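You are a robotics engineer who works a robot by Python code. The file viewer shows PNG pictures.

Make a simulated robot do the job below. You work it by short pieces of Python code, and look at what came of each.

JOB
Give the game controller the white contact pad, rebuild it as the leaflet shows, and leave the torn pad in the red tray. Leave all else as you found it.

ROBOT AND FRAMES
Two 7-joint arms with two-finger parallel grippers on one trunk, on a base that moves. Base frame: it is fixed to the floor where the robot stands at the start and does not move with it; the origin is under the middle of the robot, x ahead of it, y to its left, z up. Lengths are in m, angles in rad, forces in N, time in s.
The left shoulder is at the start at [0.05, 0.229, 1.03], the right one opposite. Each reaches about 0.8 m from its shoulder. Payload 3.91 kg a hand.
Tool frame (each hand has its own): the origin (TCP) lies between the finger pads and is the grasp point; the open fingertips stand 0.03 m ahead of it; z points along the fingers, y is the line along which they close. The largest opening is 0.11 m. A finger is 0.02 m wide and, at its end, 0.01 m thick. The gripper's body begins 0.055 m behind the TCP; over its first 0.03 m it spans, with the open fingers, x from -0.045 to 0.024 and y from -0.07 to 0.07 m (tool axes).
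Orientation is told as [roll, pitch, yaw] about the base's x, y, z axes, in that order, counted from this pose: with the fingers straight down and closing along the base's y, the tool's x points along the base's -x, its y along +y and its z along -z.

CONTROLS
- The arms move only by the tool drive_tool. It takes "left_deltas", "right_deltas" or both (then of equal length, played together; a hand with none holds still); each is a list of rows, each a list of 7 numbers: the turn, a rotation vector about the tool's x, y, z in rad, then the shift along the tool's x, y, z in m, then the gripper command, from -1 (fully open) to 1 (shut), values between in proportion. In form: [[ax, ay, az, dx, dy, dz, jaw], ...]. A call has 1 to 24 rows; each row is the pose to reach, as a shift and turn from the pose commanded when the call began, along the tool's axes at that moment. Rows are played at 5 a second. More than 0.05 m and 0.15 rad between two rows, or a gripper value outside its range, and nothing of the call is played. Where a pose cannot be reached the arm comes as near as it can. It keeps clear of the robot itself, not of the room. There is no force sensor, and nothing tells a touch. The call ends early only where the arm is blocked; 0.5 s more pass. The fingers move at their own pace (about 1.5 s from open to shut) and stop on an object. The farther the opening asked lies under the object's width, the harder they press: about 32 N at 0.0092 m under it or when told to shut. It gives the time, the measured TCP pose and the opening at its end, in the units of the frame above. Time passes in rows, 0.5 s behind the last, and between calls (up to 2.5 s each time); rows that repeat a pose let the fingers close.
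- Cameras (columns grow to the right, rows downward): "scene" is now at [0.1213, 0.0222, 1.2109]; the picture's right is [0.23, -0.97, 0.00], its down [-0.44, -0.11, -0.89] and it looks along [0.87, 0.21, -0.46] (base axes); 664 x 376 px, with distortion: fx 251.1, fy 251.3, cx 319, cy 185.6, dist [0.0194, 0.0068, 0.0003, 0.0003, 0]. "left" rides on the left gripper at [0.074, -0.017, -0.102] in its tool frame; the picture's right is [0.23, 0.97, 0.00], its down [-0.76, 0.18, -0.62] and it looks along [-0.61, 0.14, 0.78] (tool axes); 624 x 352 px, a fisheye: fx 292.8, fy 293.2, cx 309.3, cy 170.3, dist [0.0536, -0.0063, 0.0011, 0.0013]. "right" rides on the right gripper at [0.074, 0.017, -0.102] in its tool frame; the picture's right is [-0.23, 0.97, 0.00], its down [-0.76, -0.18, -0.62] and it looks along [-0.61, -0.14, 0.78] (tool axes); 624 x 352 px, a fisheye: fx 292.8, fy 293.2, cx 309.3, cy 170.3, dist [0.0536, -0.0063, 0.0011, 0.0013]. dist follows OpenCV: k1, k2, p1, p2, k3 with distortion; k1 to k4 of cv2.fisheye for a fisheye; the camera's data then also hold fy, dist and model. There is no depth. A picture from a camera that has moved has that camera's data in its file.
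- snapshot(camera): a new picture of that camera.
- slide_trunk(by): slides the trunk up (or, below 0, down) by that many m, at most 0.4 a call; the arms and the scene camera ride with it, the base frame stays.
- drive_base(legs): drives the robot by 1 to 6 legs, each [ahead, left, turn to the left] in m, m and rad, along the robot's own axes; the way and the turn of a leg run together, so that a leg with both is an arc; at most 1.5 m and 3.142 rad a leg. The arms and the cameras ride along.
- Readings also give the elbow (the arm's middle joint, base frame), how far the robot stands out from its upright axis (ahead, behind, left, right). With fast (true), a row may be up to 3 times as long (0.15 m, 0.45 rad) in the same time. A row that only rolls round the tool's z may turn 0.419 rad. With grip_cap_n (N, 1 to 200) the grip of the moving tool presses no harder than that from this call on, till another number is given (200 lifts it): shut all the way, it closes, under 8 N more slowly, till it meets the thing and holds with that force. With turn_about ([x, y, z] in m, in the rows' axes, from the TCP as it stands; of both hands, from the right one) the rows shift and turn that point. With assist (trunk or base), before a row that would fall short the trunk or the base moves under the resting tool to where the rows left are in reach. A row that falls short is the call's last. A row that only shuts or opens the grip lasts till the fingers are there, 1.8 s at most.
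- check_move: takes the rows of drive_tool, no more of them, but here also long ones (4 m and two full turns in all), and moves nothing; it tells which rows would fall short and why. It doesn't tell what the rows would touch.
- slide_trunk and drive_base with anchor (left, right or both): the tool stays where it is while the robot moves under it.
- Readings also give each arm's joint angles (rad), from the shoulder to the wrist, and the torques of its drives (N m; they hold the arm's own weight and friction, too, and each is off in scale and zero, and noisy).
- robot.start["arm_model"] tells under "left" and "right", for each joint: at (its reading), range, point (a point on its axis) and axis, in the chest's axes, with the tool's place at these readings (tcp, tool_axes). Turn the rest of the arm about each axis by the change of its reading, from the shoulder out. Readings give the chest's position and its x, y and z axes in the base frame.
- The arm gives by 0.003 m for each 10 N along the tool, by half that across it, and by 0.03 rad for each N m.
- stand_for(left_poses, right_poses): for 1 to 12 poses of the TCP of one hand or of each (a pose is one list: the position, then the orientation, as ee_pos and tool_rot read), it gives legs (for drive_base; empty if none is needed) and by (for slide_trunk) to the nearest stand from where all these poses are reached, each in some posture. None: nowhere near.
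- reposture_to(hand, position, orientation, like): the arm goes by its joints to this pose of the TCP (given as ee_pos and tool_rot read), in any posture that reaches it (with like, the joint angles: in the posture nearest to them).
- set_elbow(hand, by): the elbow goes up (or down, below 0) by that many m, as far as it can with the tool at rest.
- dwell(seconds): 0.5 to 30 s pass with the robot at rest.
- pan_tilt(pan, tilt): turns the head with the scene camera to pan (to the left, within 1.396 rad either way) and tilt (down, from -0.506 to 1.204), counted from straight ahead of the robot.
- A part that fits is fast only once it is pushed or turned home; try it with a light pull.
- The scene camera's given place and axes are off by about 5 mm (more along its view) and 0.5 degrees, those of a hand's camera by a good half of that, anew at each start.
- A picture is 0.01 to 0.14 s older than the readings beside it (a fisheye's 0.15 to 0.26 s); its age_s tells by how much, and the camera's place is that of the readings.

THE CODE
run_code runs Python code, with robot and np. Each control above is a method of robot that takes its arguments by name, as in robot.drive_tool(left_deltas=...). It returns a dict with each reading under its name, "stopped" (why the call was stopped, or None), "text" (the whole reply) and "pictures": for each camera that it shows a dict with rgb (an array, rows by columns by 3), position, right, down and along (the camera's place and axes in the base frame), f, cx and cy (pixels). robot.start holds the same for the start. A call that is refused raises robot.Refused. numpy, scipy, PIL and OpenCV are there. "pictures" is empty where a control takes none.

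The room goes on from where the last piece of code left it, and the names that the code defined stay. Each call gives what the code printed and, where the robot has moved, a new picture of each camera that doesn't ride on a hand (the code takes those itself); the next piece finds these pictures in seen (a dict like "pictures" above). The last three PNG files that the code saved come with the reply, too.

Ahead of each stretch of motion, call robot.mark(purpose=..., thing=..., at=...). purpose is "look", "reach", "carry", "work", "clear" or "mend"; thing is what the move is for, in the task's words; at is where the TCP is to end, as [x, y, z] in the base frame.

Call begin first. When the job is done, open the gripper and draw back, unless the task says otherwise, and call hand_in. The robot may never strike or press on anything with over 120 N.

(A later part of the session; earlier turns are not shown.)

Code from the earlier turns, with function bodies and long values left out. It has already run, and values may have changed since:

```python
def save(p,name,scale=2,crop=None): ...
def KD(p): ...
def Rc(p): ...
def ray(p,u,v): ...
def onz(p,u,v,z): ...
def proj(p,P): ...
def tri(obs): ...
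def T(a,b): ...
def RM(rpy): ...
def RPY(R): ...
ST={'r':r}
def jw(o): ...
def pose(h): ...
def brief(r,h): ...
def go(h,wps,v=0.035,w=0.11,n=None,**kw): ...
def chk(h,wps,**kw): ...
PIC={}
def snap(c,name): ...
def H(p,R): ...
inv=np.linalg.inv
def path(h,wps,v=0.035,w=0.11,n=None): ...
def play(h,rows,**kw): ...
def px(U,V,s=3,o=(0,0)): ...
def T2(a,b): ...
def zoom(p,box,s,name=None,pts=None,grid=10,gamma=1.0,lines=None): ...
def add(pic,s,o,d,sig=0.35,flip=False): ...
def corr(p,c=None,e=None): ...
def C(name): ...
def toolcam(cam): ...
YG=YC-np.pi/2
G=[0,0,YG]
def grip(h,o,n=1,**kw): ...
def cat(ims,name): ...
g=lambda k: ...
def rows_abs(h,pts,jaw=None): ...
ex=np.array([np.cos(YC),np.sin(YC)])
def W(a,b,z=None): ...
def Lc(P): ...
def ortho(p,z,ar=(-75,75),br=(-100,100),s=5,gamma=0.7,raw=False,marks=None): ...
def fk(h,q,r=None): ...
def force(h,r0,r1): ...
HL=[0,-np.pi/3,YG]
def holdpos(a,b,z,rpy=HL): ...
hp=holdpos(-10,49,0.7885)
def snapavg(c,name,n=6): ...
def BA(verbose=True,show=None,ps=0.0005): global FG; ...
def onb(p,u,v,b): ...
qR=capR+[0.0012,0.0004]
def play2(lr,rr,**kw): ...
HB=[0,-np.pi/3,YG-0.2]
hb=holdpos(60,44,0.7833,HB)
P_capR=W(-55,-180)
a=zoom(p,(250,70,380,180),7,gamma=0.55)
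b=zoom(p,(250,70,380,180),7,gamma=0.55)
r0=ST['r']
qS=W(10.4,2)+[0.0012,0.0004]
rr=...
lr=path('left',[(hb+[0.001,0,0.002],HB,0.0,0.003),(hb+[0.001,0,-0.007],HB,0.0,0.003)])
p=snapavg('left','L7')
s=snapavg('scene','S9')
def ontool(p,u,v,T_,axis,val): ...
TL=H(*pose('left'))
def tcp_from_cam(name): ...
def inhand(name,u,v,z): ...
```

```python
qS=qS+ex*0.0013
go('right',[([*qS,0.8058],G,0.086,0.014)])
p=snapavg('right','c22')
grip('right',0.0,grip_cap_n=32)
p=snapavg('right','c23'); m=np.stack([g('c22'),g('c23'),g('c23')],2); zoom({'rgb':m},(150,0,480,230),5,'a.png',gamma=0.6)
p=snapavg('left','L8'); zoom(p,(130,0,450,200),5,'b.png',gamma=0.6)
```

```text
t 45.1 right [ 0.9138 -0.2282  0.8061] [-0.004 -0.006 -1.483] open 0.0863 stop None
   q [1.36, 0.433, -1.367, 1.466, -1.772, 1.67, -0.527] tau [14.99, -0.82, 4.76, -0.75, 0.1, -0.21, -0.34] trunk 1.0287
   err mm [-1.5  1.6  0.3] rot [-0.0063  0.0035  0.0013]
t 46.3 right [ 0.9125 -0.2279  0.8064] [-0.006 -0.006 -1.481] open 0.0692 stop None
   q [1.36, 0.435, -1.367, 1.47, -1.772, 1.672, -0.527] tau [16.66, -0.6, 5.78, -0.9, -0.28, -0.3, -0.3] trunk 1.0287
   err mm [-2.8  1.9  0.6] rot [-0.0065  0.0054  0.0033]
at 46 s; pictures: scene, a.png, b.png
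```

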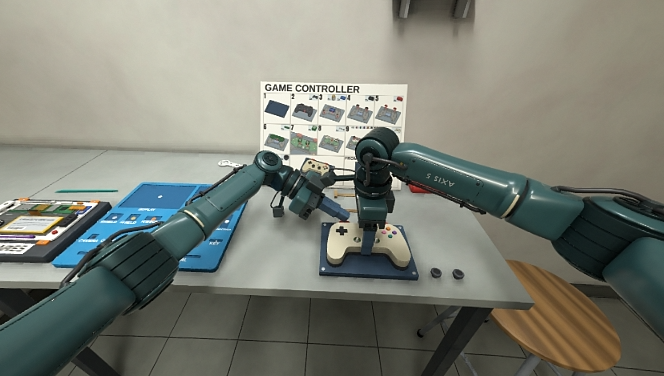

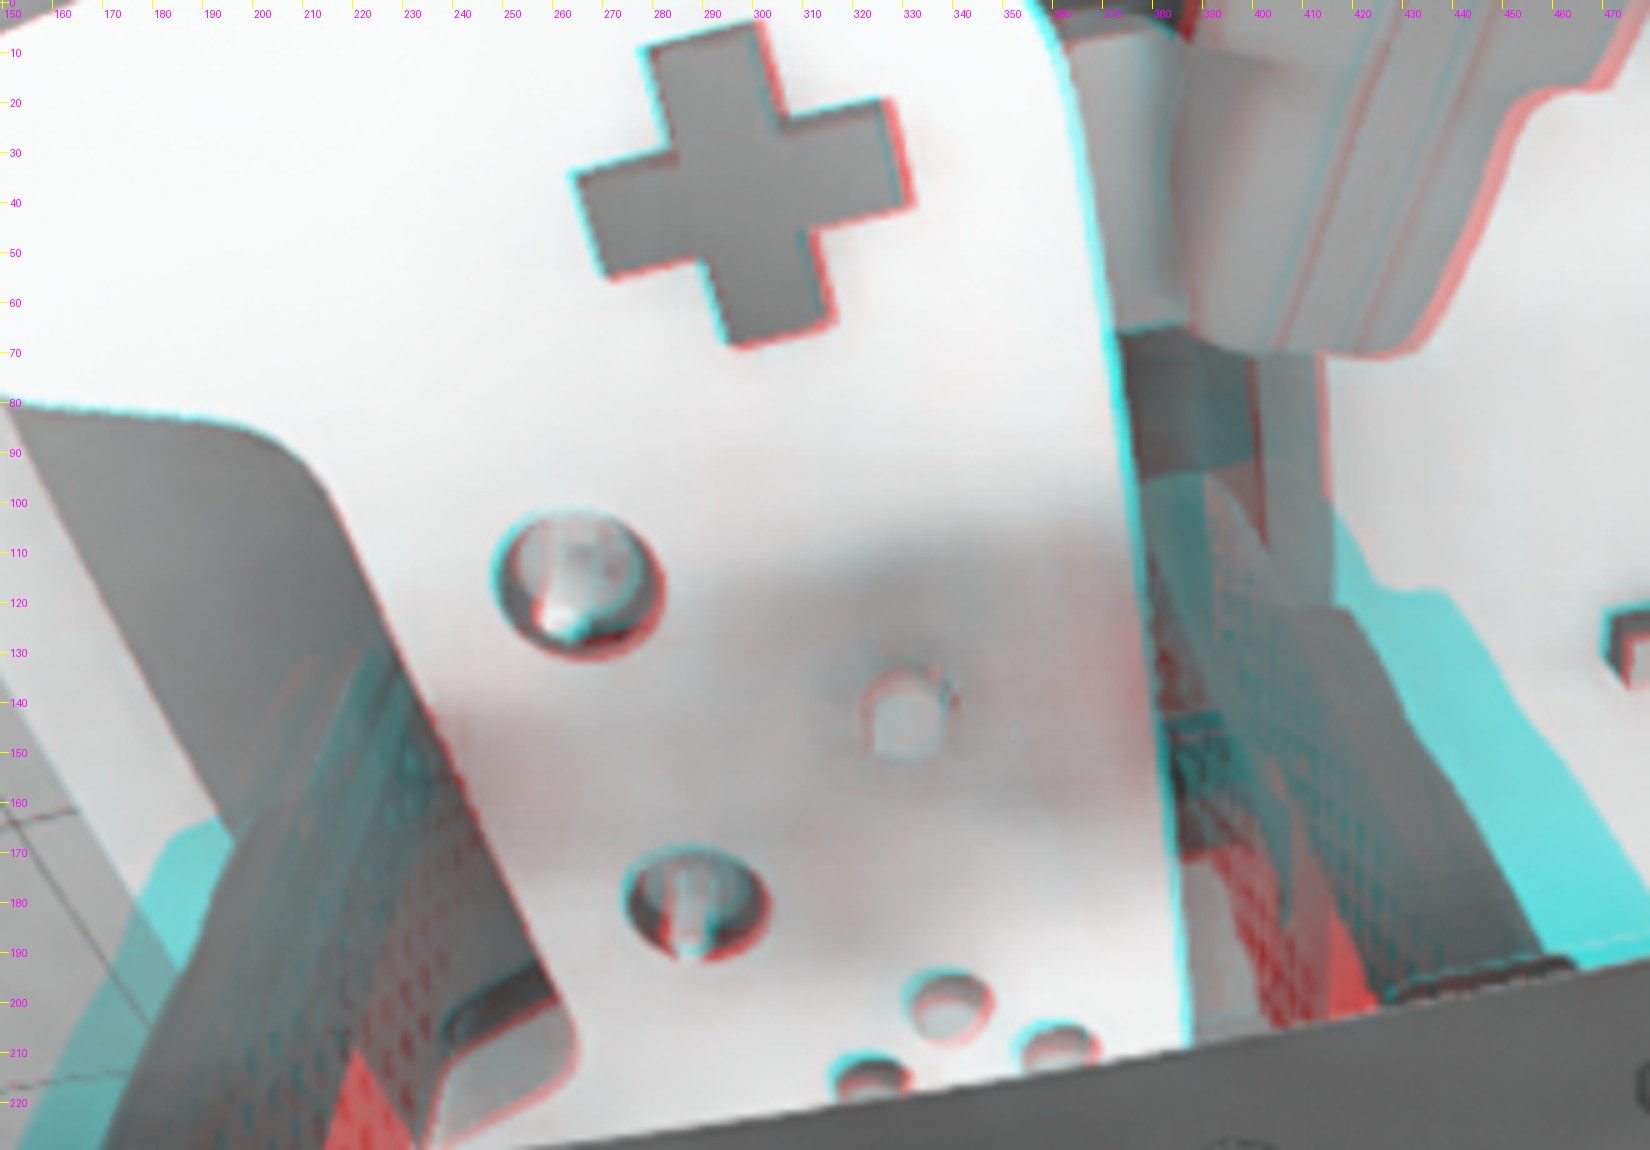

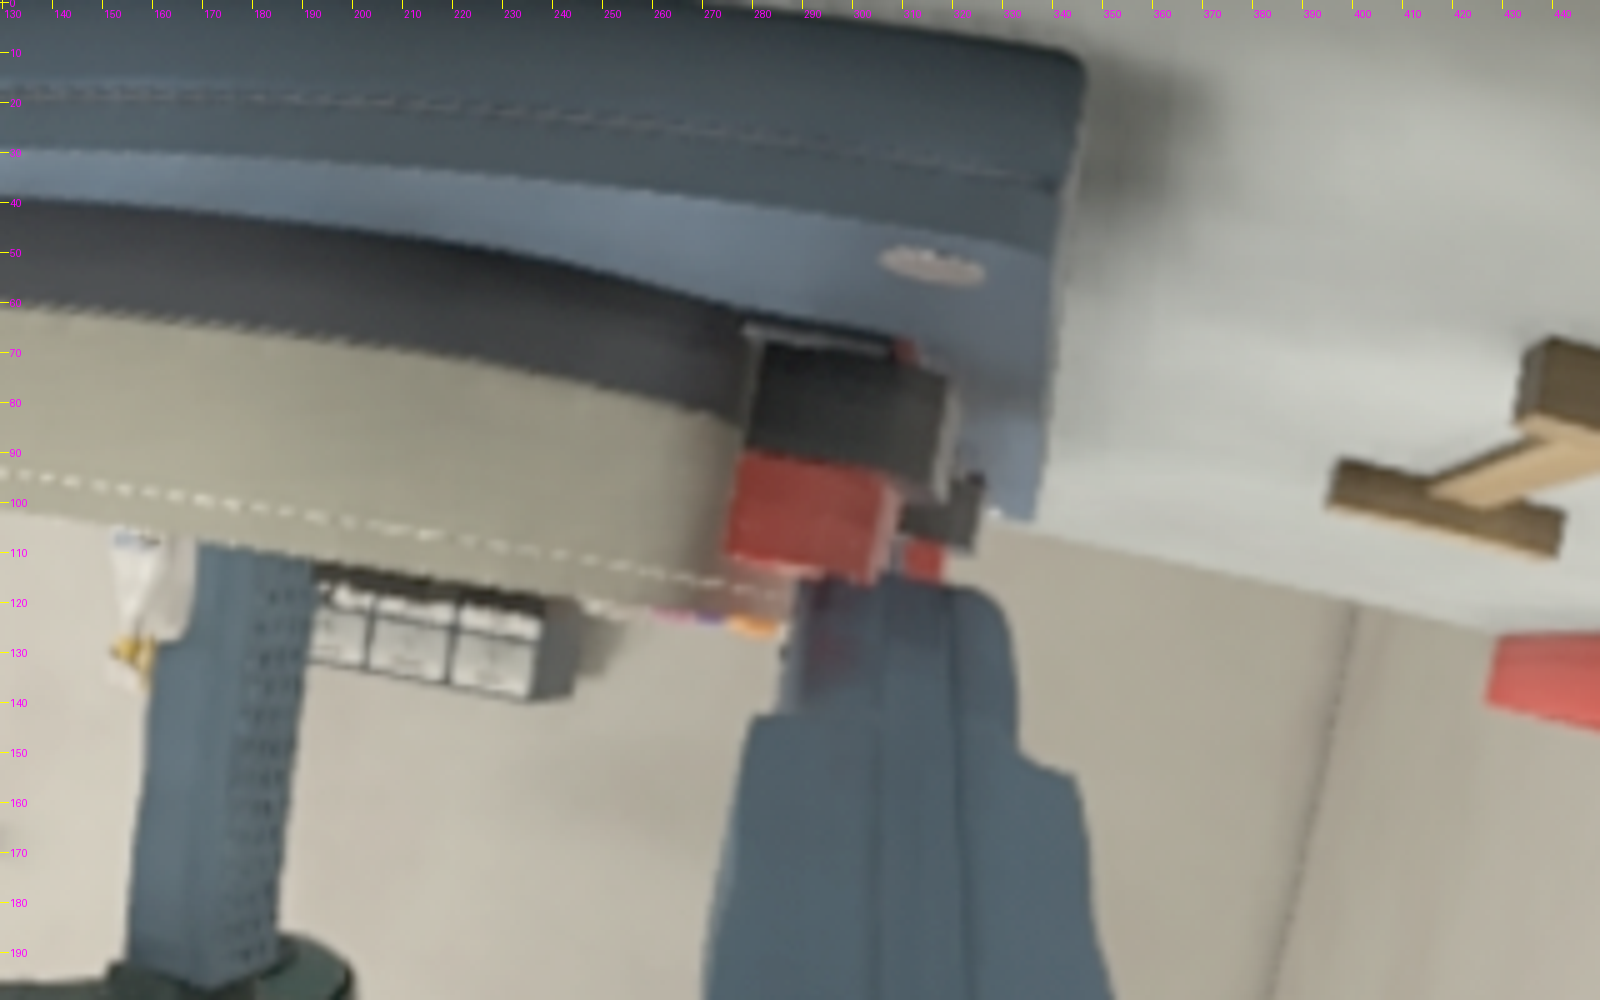

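```python
qS=qS-ex*0.0007
robot.mark(purpose='work',thing='top shell',at=[*qS,0.85])
r1=ST['r']
play2(rows_abs('left',[(hb+[0.001,0,-0.009],)]),rows_abs('right',[([*qS,0.806],),([*qS,0.8075],),([*qS,0.8093],),([*qS,0.811],)]))
print(force('left',r0,ST['r']),force('right',r1,ST['r']))
p=snapavg('right','c24'); m=np.stack([g('c23'),g('c24'),g('c24')],2); zoom({'rgb':m},(150,0,480,230),4,'a.png',gamma=0.6)
p=snapavg('left','L9'); zoom(p,(80,0,400,200),5,'b.png',gamma=0.6)
s=snapavg('scene','S10'); zoom(s,(315,200,425,285),12,'c.png',gamma=0.6)
```

```text
t 48.1 left [ 0.963  -0.1638  0.8051] [ 0.02  -1.066 -1.699] open 0.0 stop None
   q [1.101, 0.103, -0.897, 0.764, 1.861, -1.37, -1.426] tau [9.73, 0.79, 0.7, 1.98, -1.49, -0.08, 0.01] trunk 1.0287
   err mm [1.1 0.4 7.6] rot [-0.0199 -0.0075  0.0027]
t 48.1 right [ 0.9124 -0.2298  0.8098] [-0.002 -0.006 -1.481] open 0.0691 stop None
   q [1.367, 0.438, -1.363, 1.477, -1.766, 1.677, -0.525] tau [15.63, -0.68, 4.64, -0.97, -0.02, -0.17, -0.36] trunk 1.0287
   err mm [-2.2  0.1 -1.2] rot [-0.0062  0.0015  0.0033]
[  0.2   1.1 -13. ] [-1.3 -0.2 -2.5]
at 48 s; pictures: scene, a.png, b.png, c.png
```

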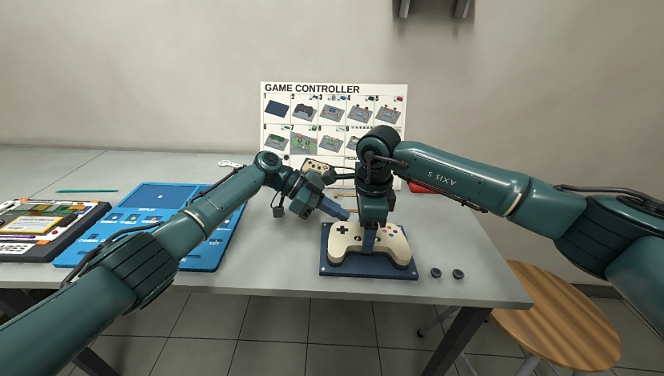

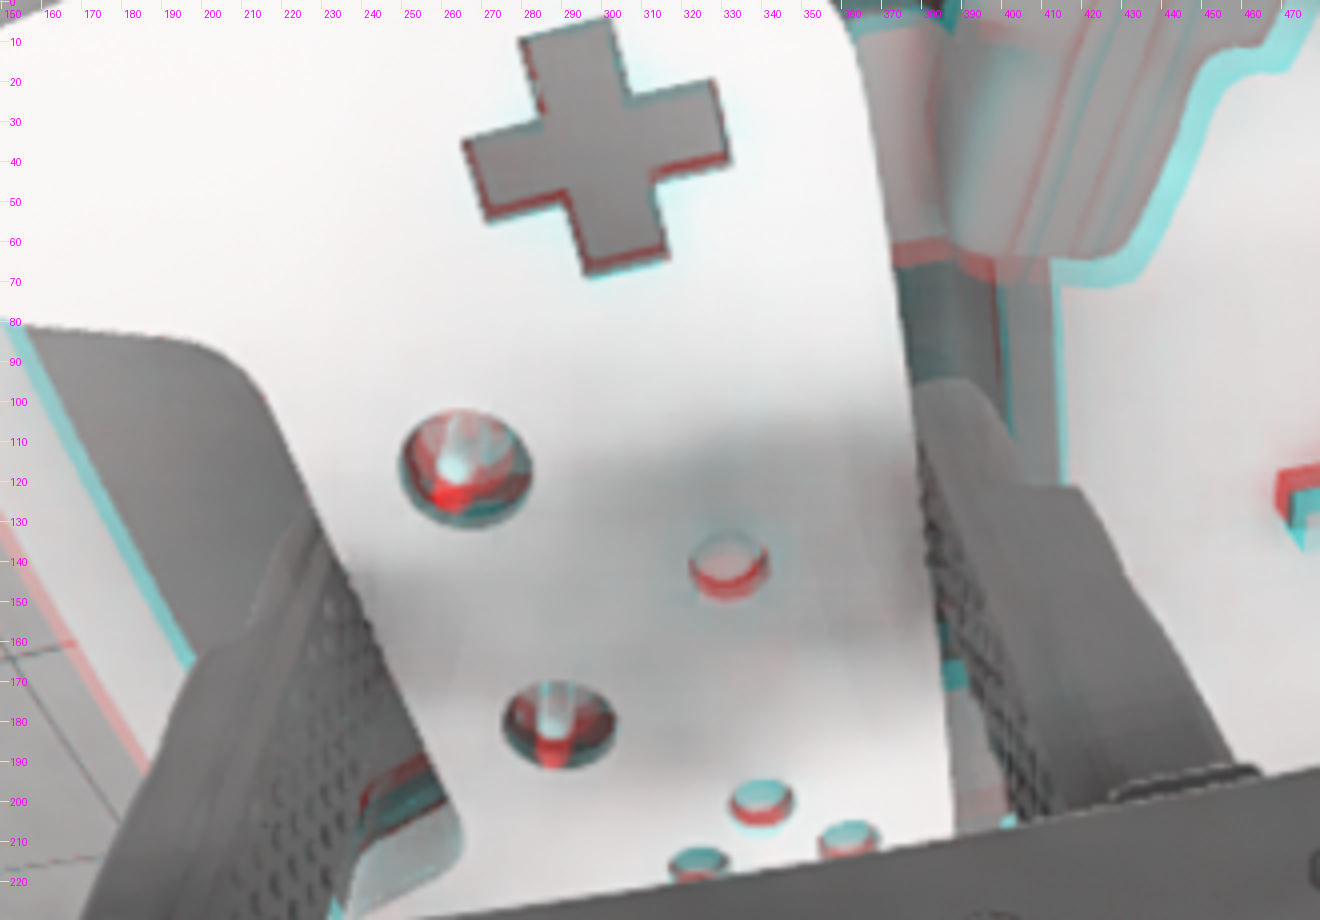

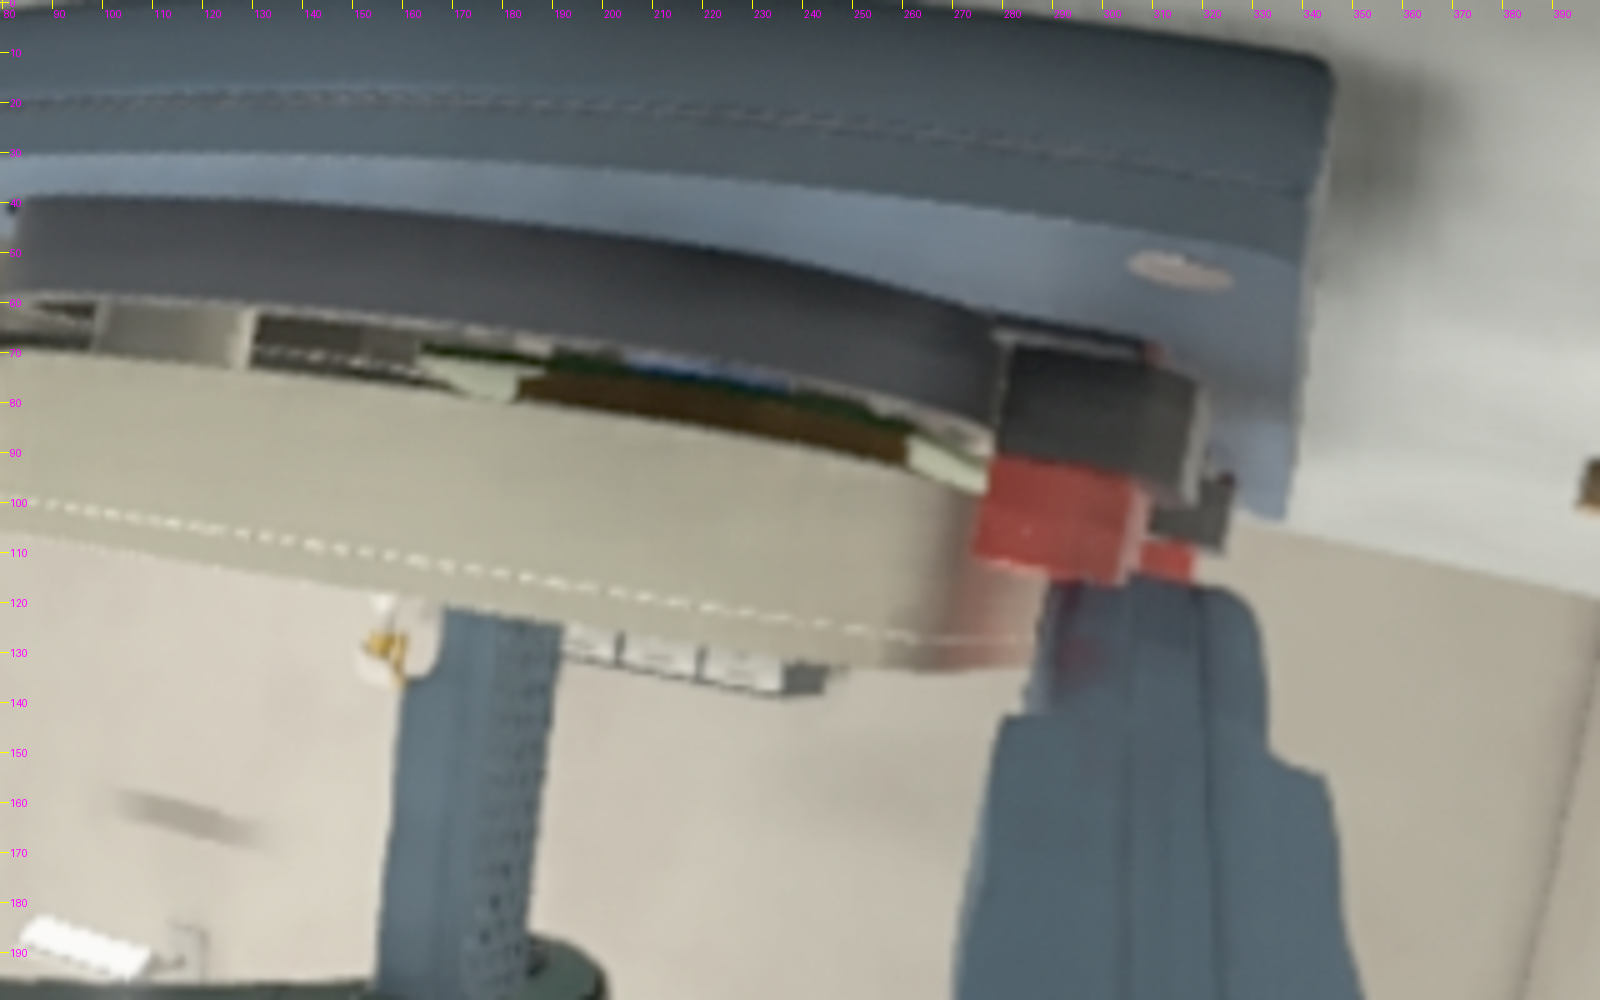

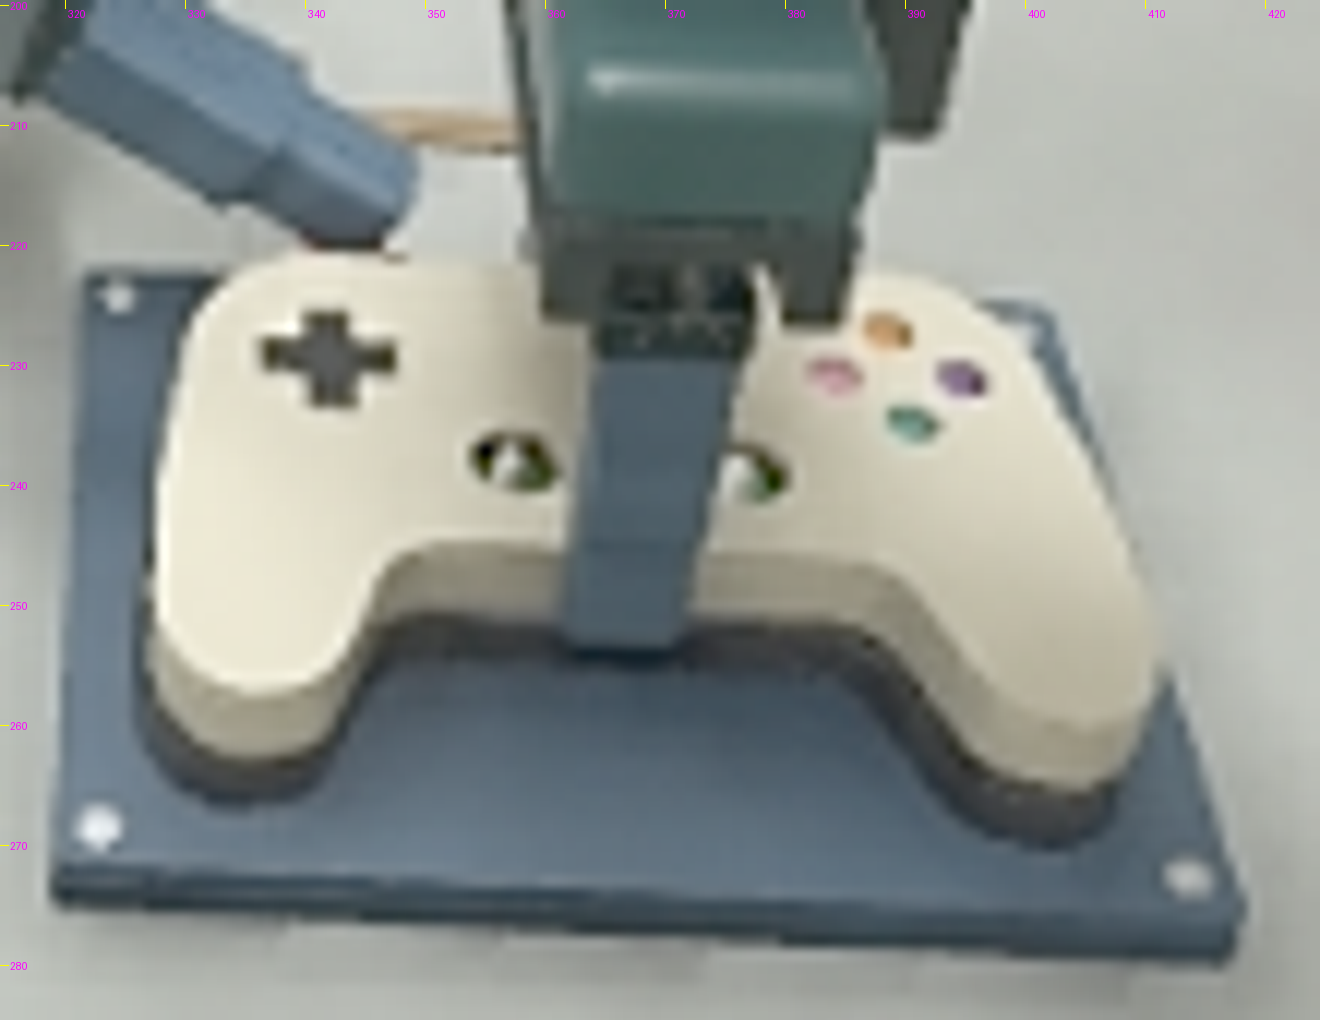

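```python
go('right',[([*qS,0.82],G,None,0.004),([*qS,0.848],G,None,0.01)])
p=snapavg('right','c25'); save(p,'a.png',2)
p=snapavg('left','L10'); zoom(p,(60,0,400,240),5,'b.png',gamma=0.6)
s=snapavg('scene','S11'); zoom(s,(315,190,425,285),12,'c.png',gamma=0.6)
```

```text
t 49.7 right [ 0.9126 -0.2288  0.8481] [ 0.    -0.007 -1.478] open 0.0691 stop None
   q [1.424, 0.436, -1.33, 1.485, -1.721, 1.74, -0.513] tau [15.46, -0.14, 5.08, -1.15, 0.05, -0.1, -0.33] trunk 1.0287
   err mm [-2.   1.1  0.1] rot [-0.007  -0.0006  0.0063]
at 50 s; pictures: scene, a.png, b.png, c.png
```

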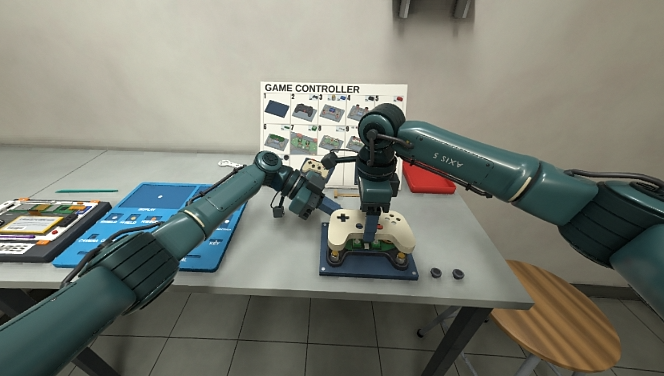

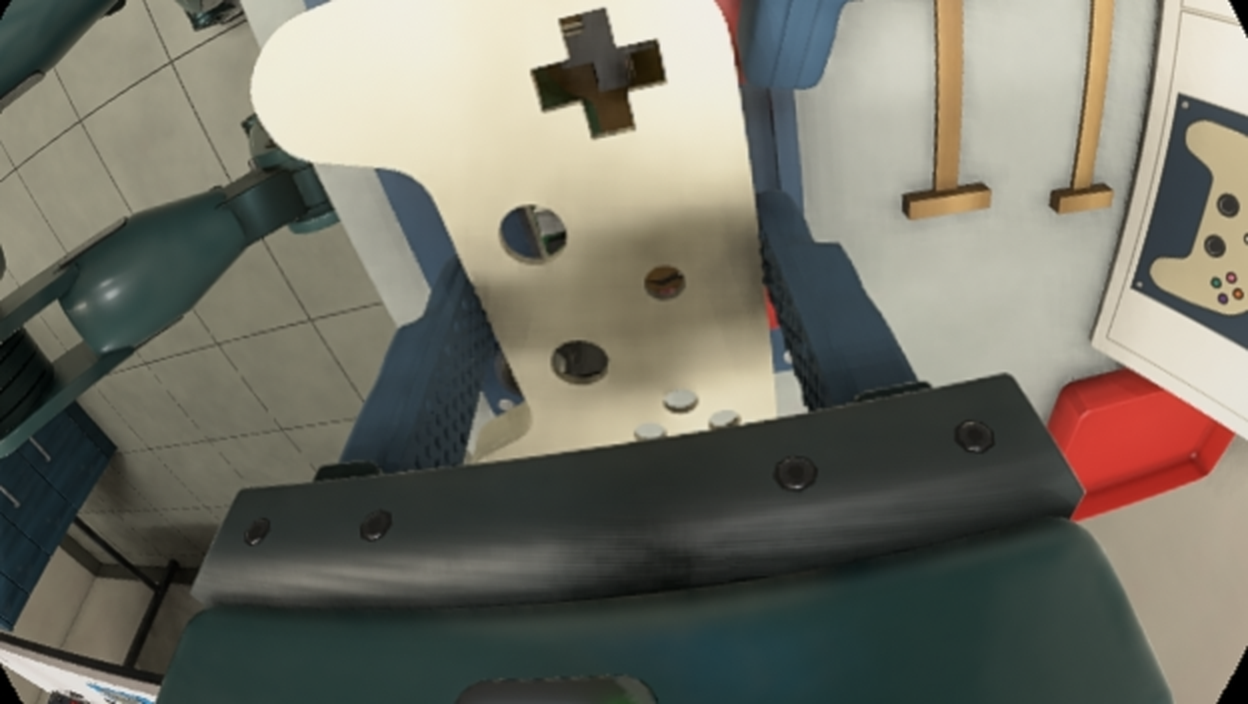

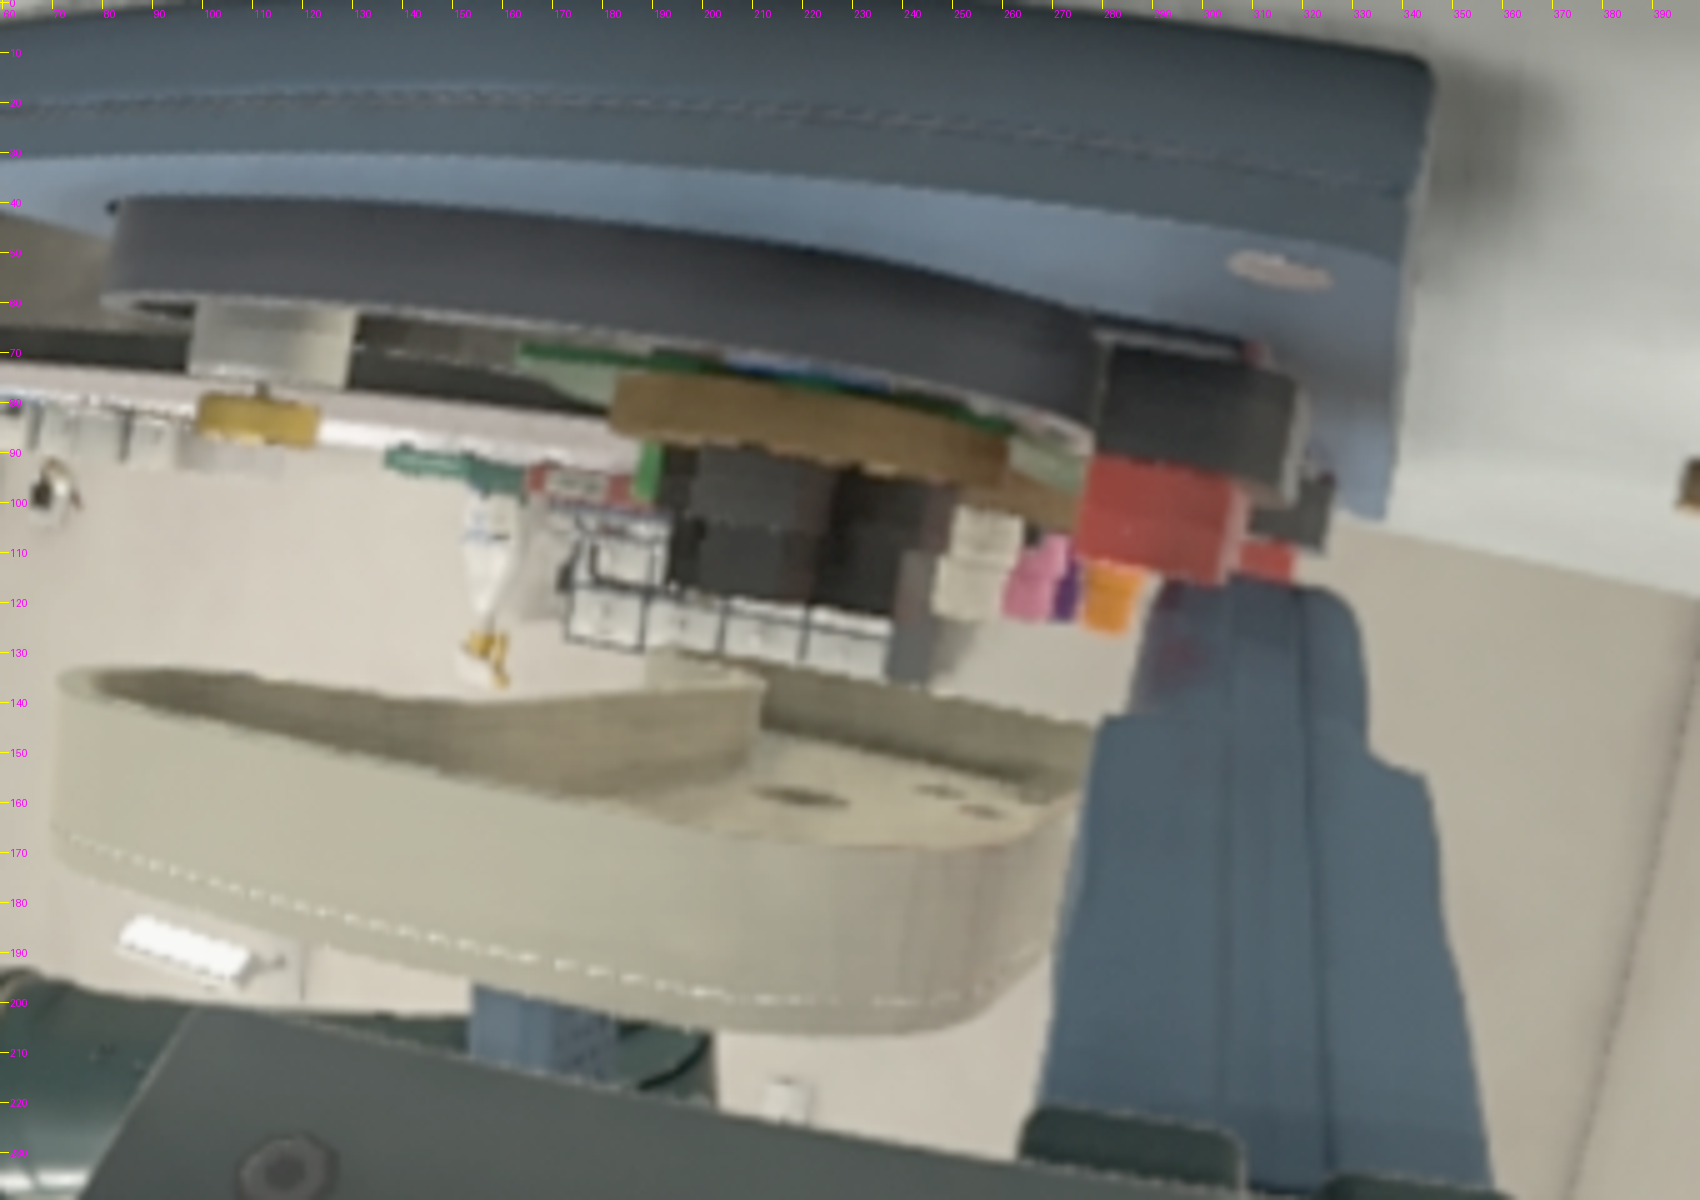

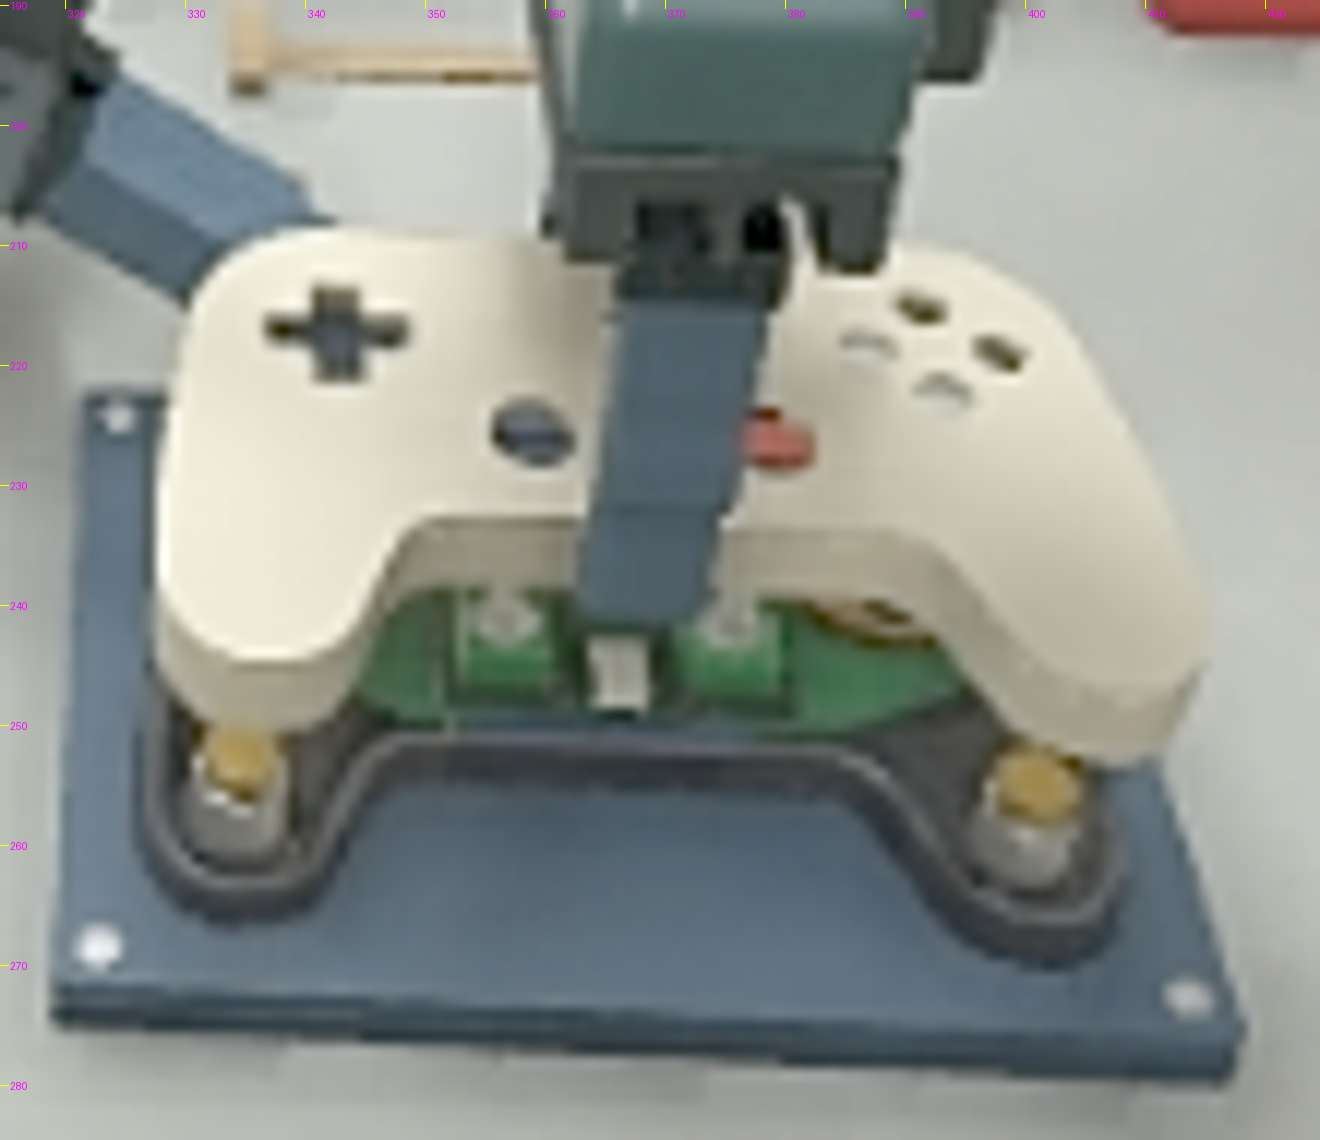

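```python
P_sh=W(132,-175)
wps=[(W(14,-30,0.852),G,None,0.02),(W(60,-135,0.848),G,None),([*P_sh,0.815],G,None,0.03),([*P_sh,0.791],G,None,0.015),([*P_sh,0.7835],G,None,0.004)]
chk('right',wps)
robot.mark(purpose='carry',thing='top shell',at=[*P_sh,0.784])
r1=ST['r']
go('right',wps)
p=snapavg('right','c26')
robot.mark(purpose='clear',thing='top shell',at=[*P_sh,0.84])
grip('right',0.086)
p=snapavg('right','c27'); m=np.stack([g('c26'),g('c27'),g('c27')],2); zoom({'rgb':m},(100,0,520,230),4,'a.png',gamma=0.6)
s=snapavg('scene','S12'); zoom(s,(315,200,425,285),14,'c.png',gamma=0.6)
```

```text
13 every row is in reach
t 52.6 right [ 1.0481 -0.396   0.7839] [ 2.000e-03 -1.000e-03 -1.484e+00] open 0.0691 stop None
   q [1.389, 0.483, -1.353, 0.81, -1.78, 1.557, -1.223] tau [17.46, -0.69, 3.12, -0.38, 0.14, -0.2, -0.27] trunk 1.0287
   err mm [-1.1  0.2  0.4] rot [-0.0008 -0.0021  0.0003]
t 53.4 right [ 1.0482 -0.395   0.7848] [ 2.000e-03 -1.000e-03 -1.484e+00] open 0.0862 stop None
   q [1.389, 0.482, -1.353, 0.808, -1.782, 1.555, -1.223] tau [17.14, 1.01, 3.4, -0.61, 0.12, -0.11, -0.38] trunk 1.0287
   err mm [-1.   1.2  1.3] rot [-0.0008 -0.0021  0.0003]
at 53 s; pictures: scene, a.png, c.png
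```

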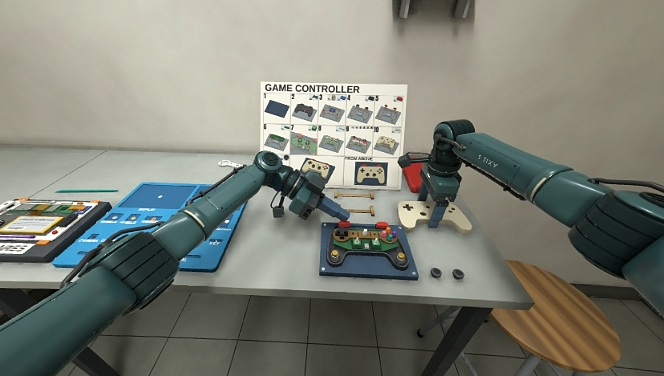

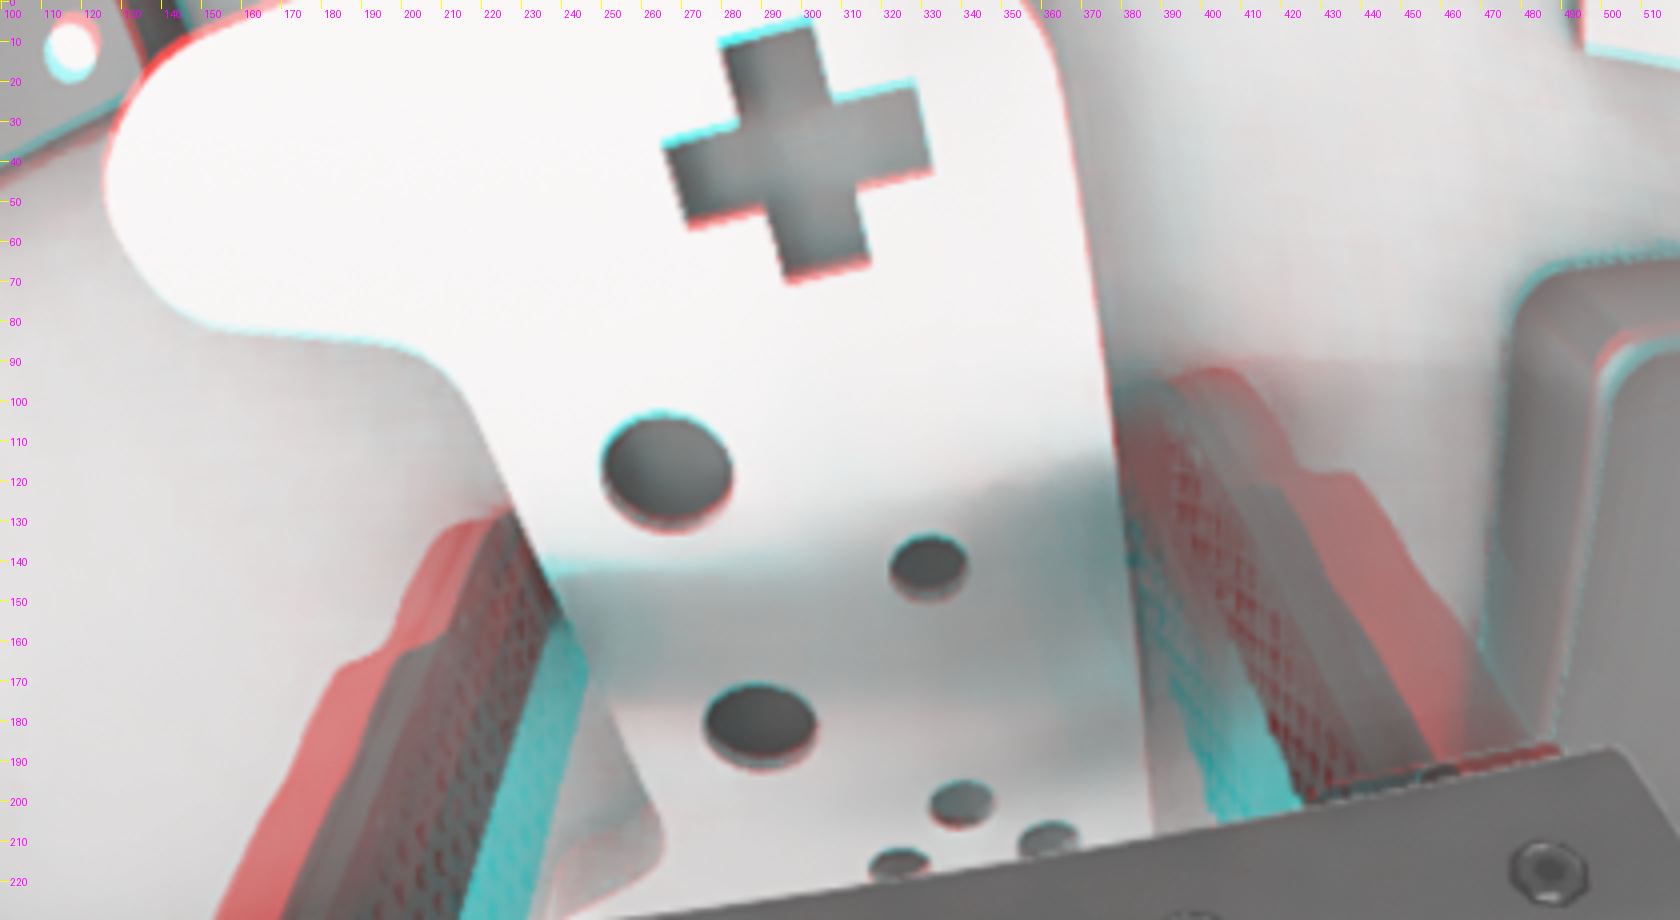

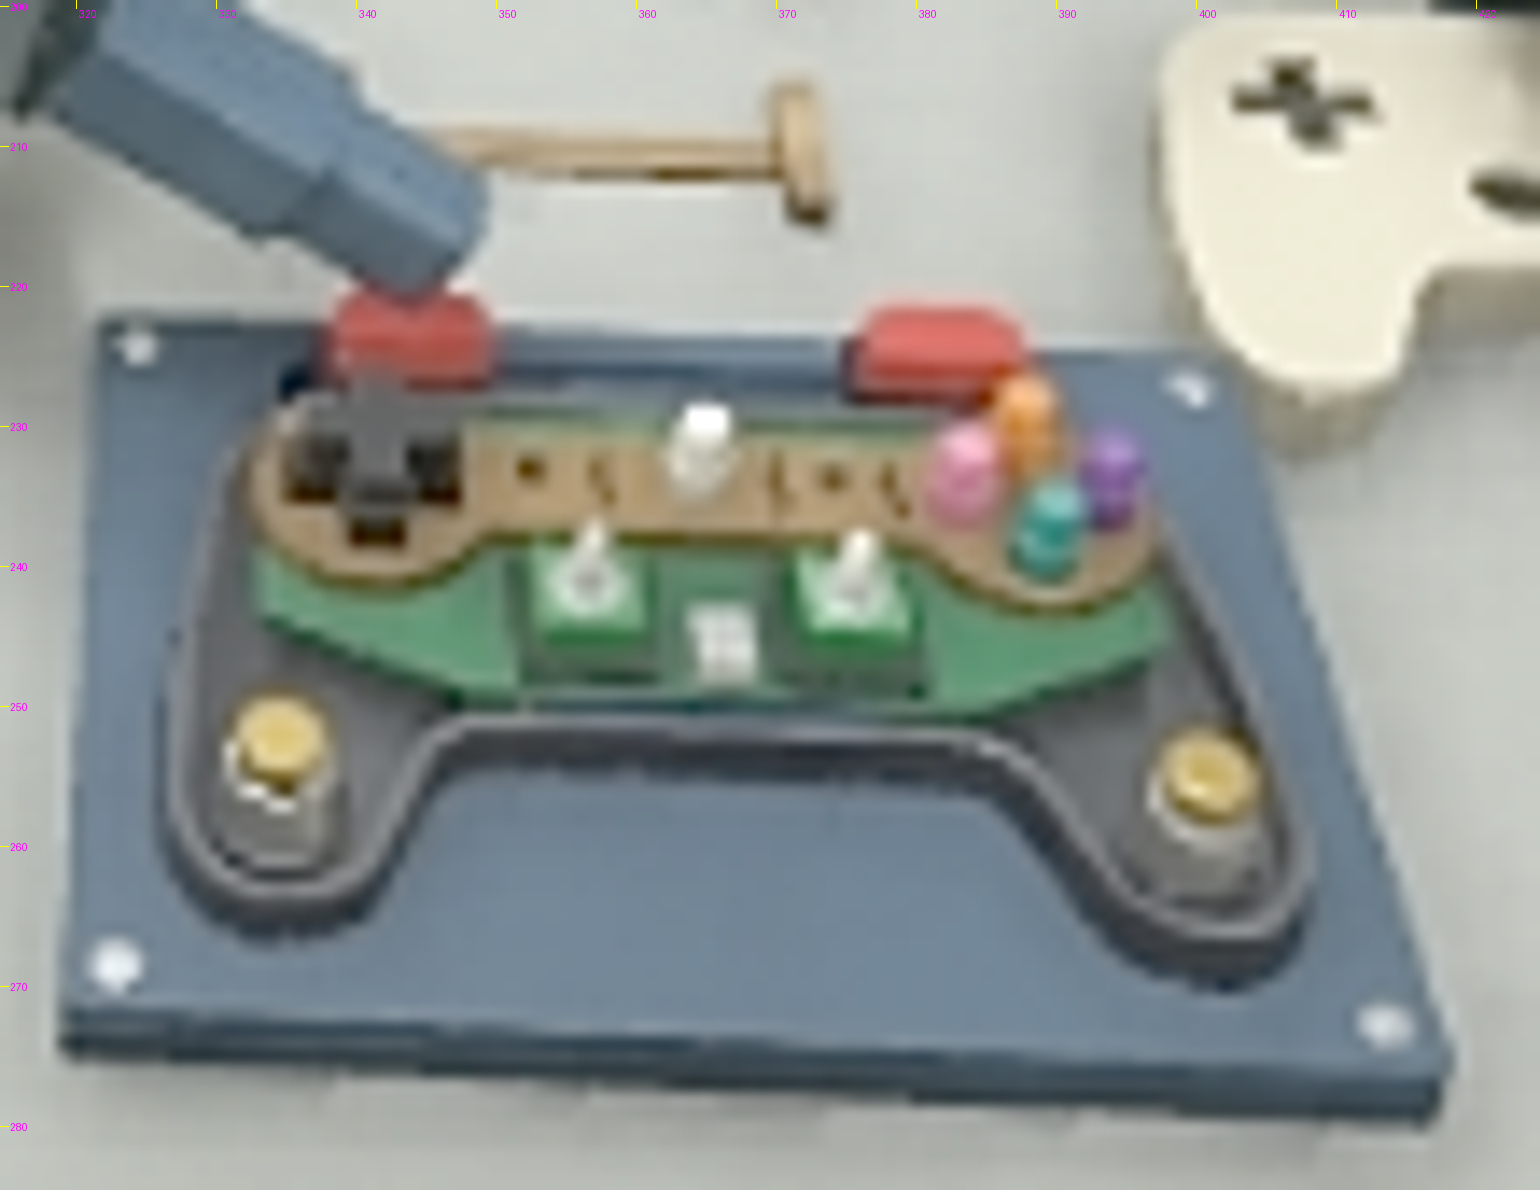

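```python
qP=W(21,0)+[0.0015,-0.0005]
robot.mark(purpose='reach',thing='torn contact pad',at=[*qP,0.806])
go('right',[([*P_sh,0.812],G,0.086,0.018),(W(100,-130,0.845),G,0.075),(W(28,-20,0.852),G,0.06),([*qP,0.845],G,0.06,0.015)])
p=snapavg('right','c28'); zoom(p,(170,0,450,220),6,'a.png',gamma=0.6)
ortho(C('c28'),0.779,(-30,60),(-85,70),10,gamma=0.6).save('b.png')
```

```text
t 55.9 right [ 0.9218 -0.229   0.8445] [-0.004 -0.004 -1.483] open 0.0599 stop None
   q [1.426, 0.419, -1.337, 1.431, -1.726, 1.728, -0.55] tau [16.14, -0.65, 5.32, -0.94, 0.17, -0.09, -0.39] trunk 1.0287
   err mm [-3.2  2.9 -0.5] rot [-0.0043  0.0036  0.0013]
at 56 s; pictures: scene, a.png, b.png
```

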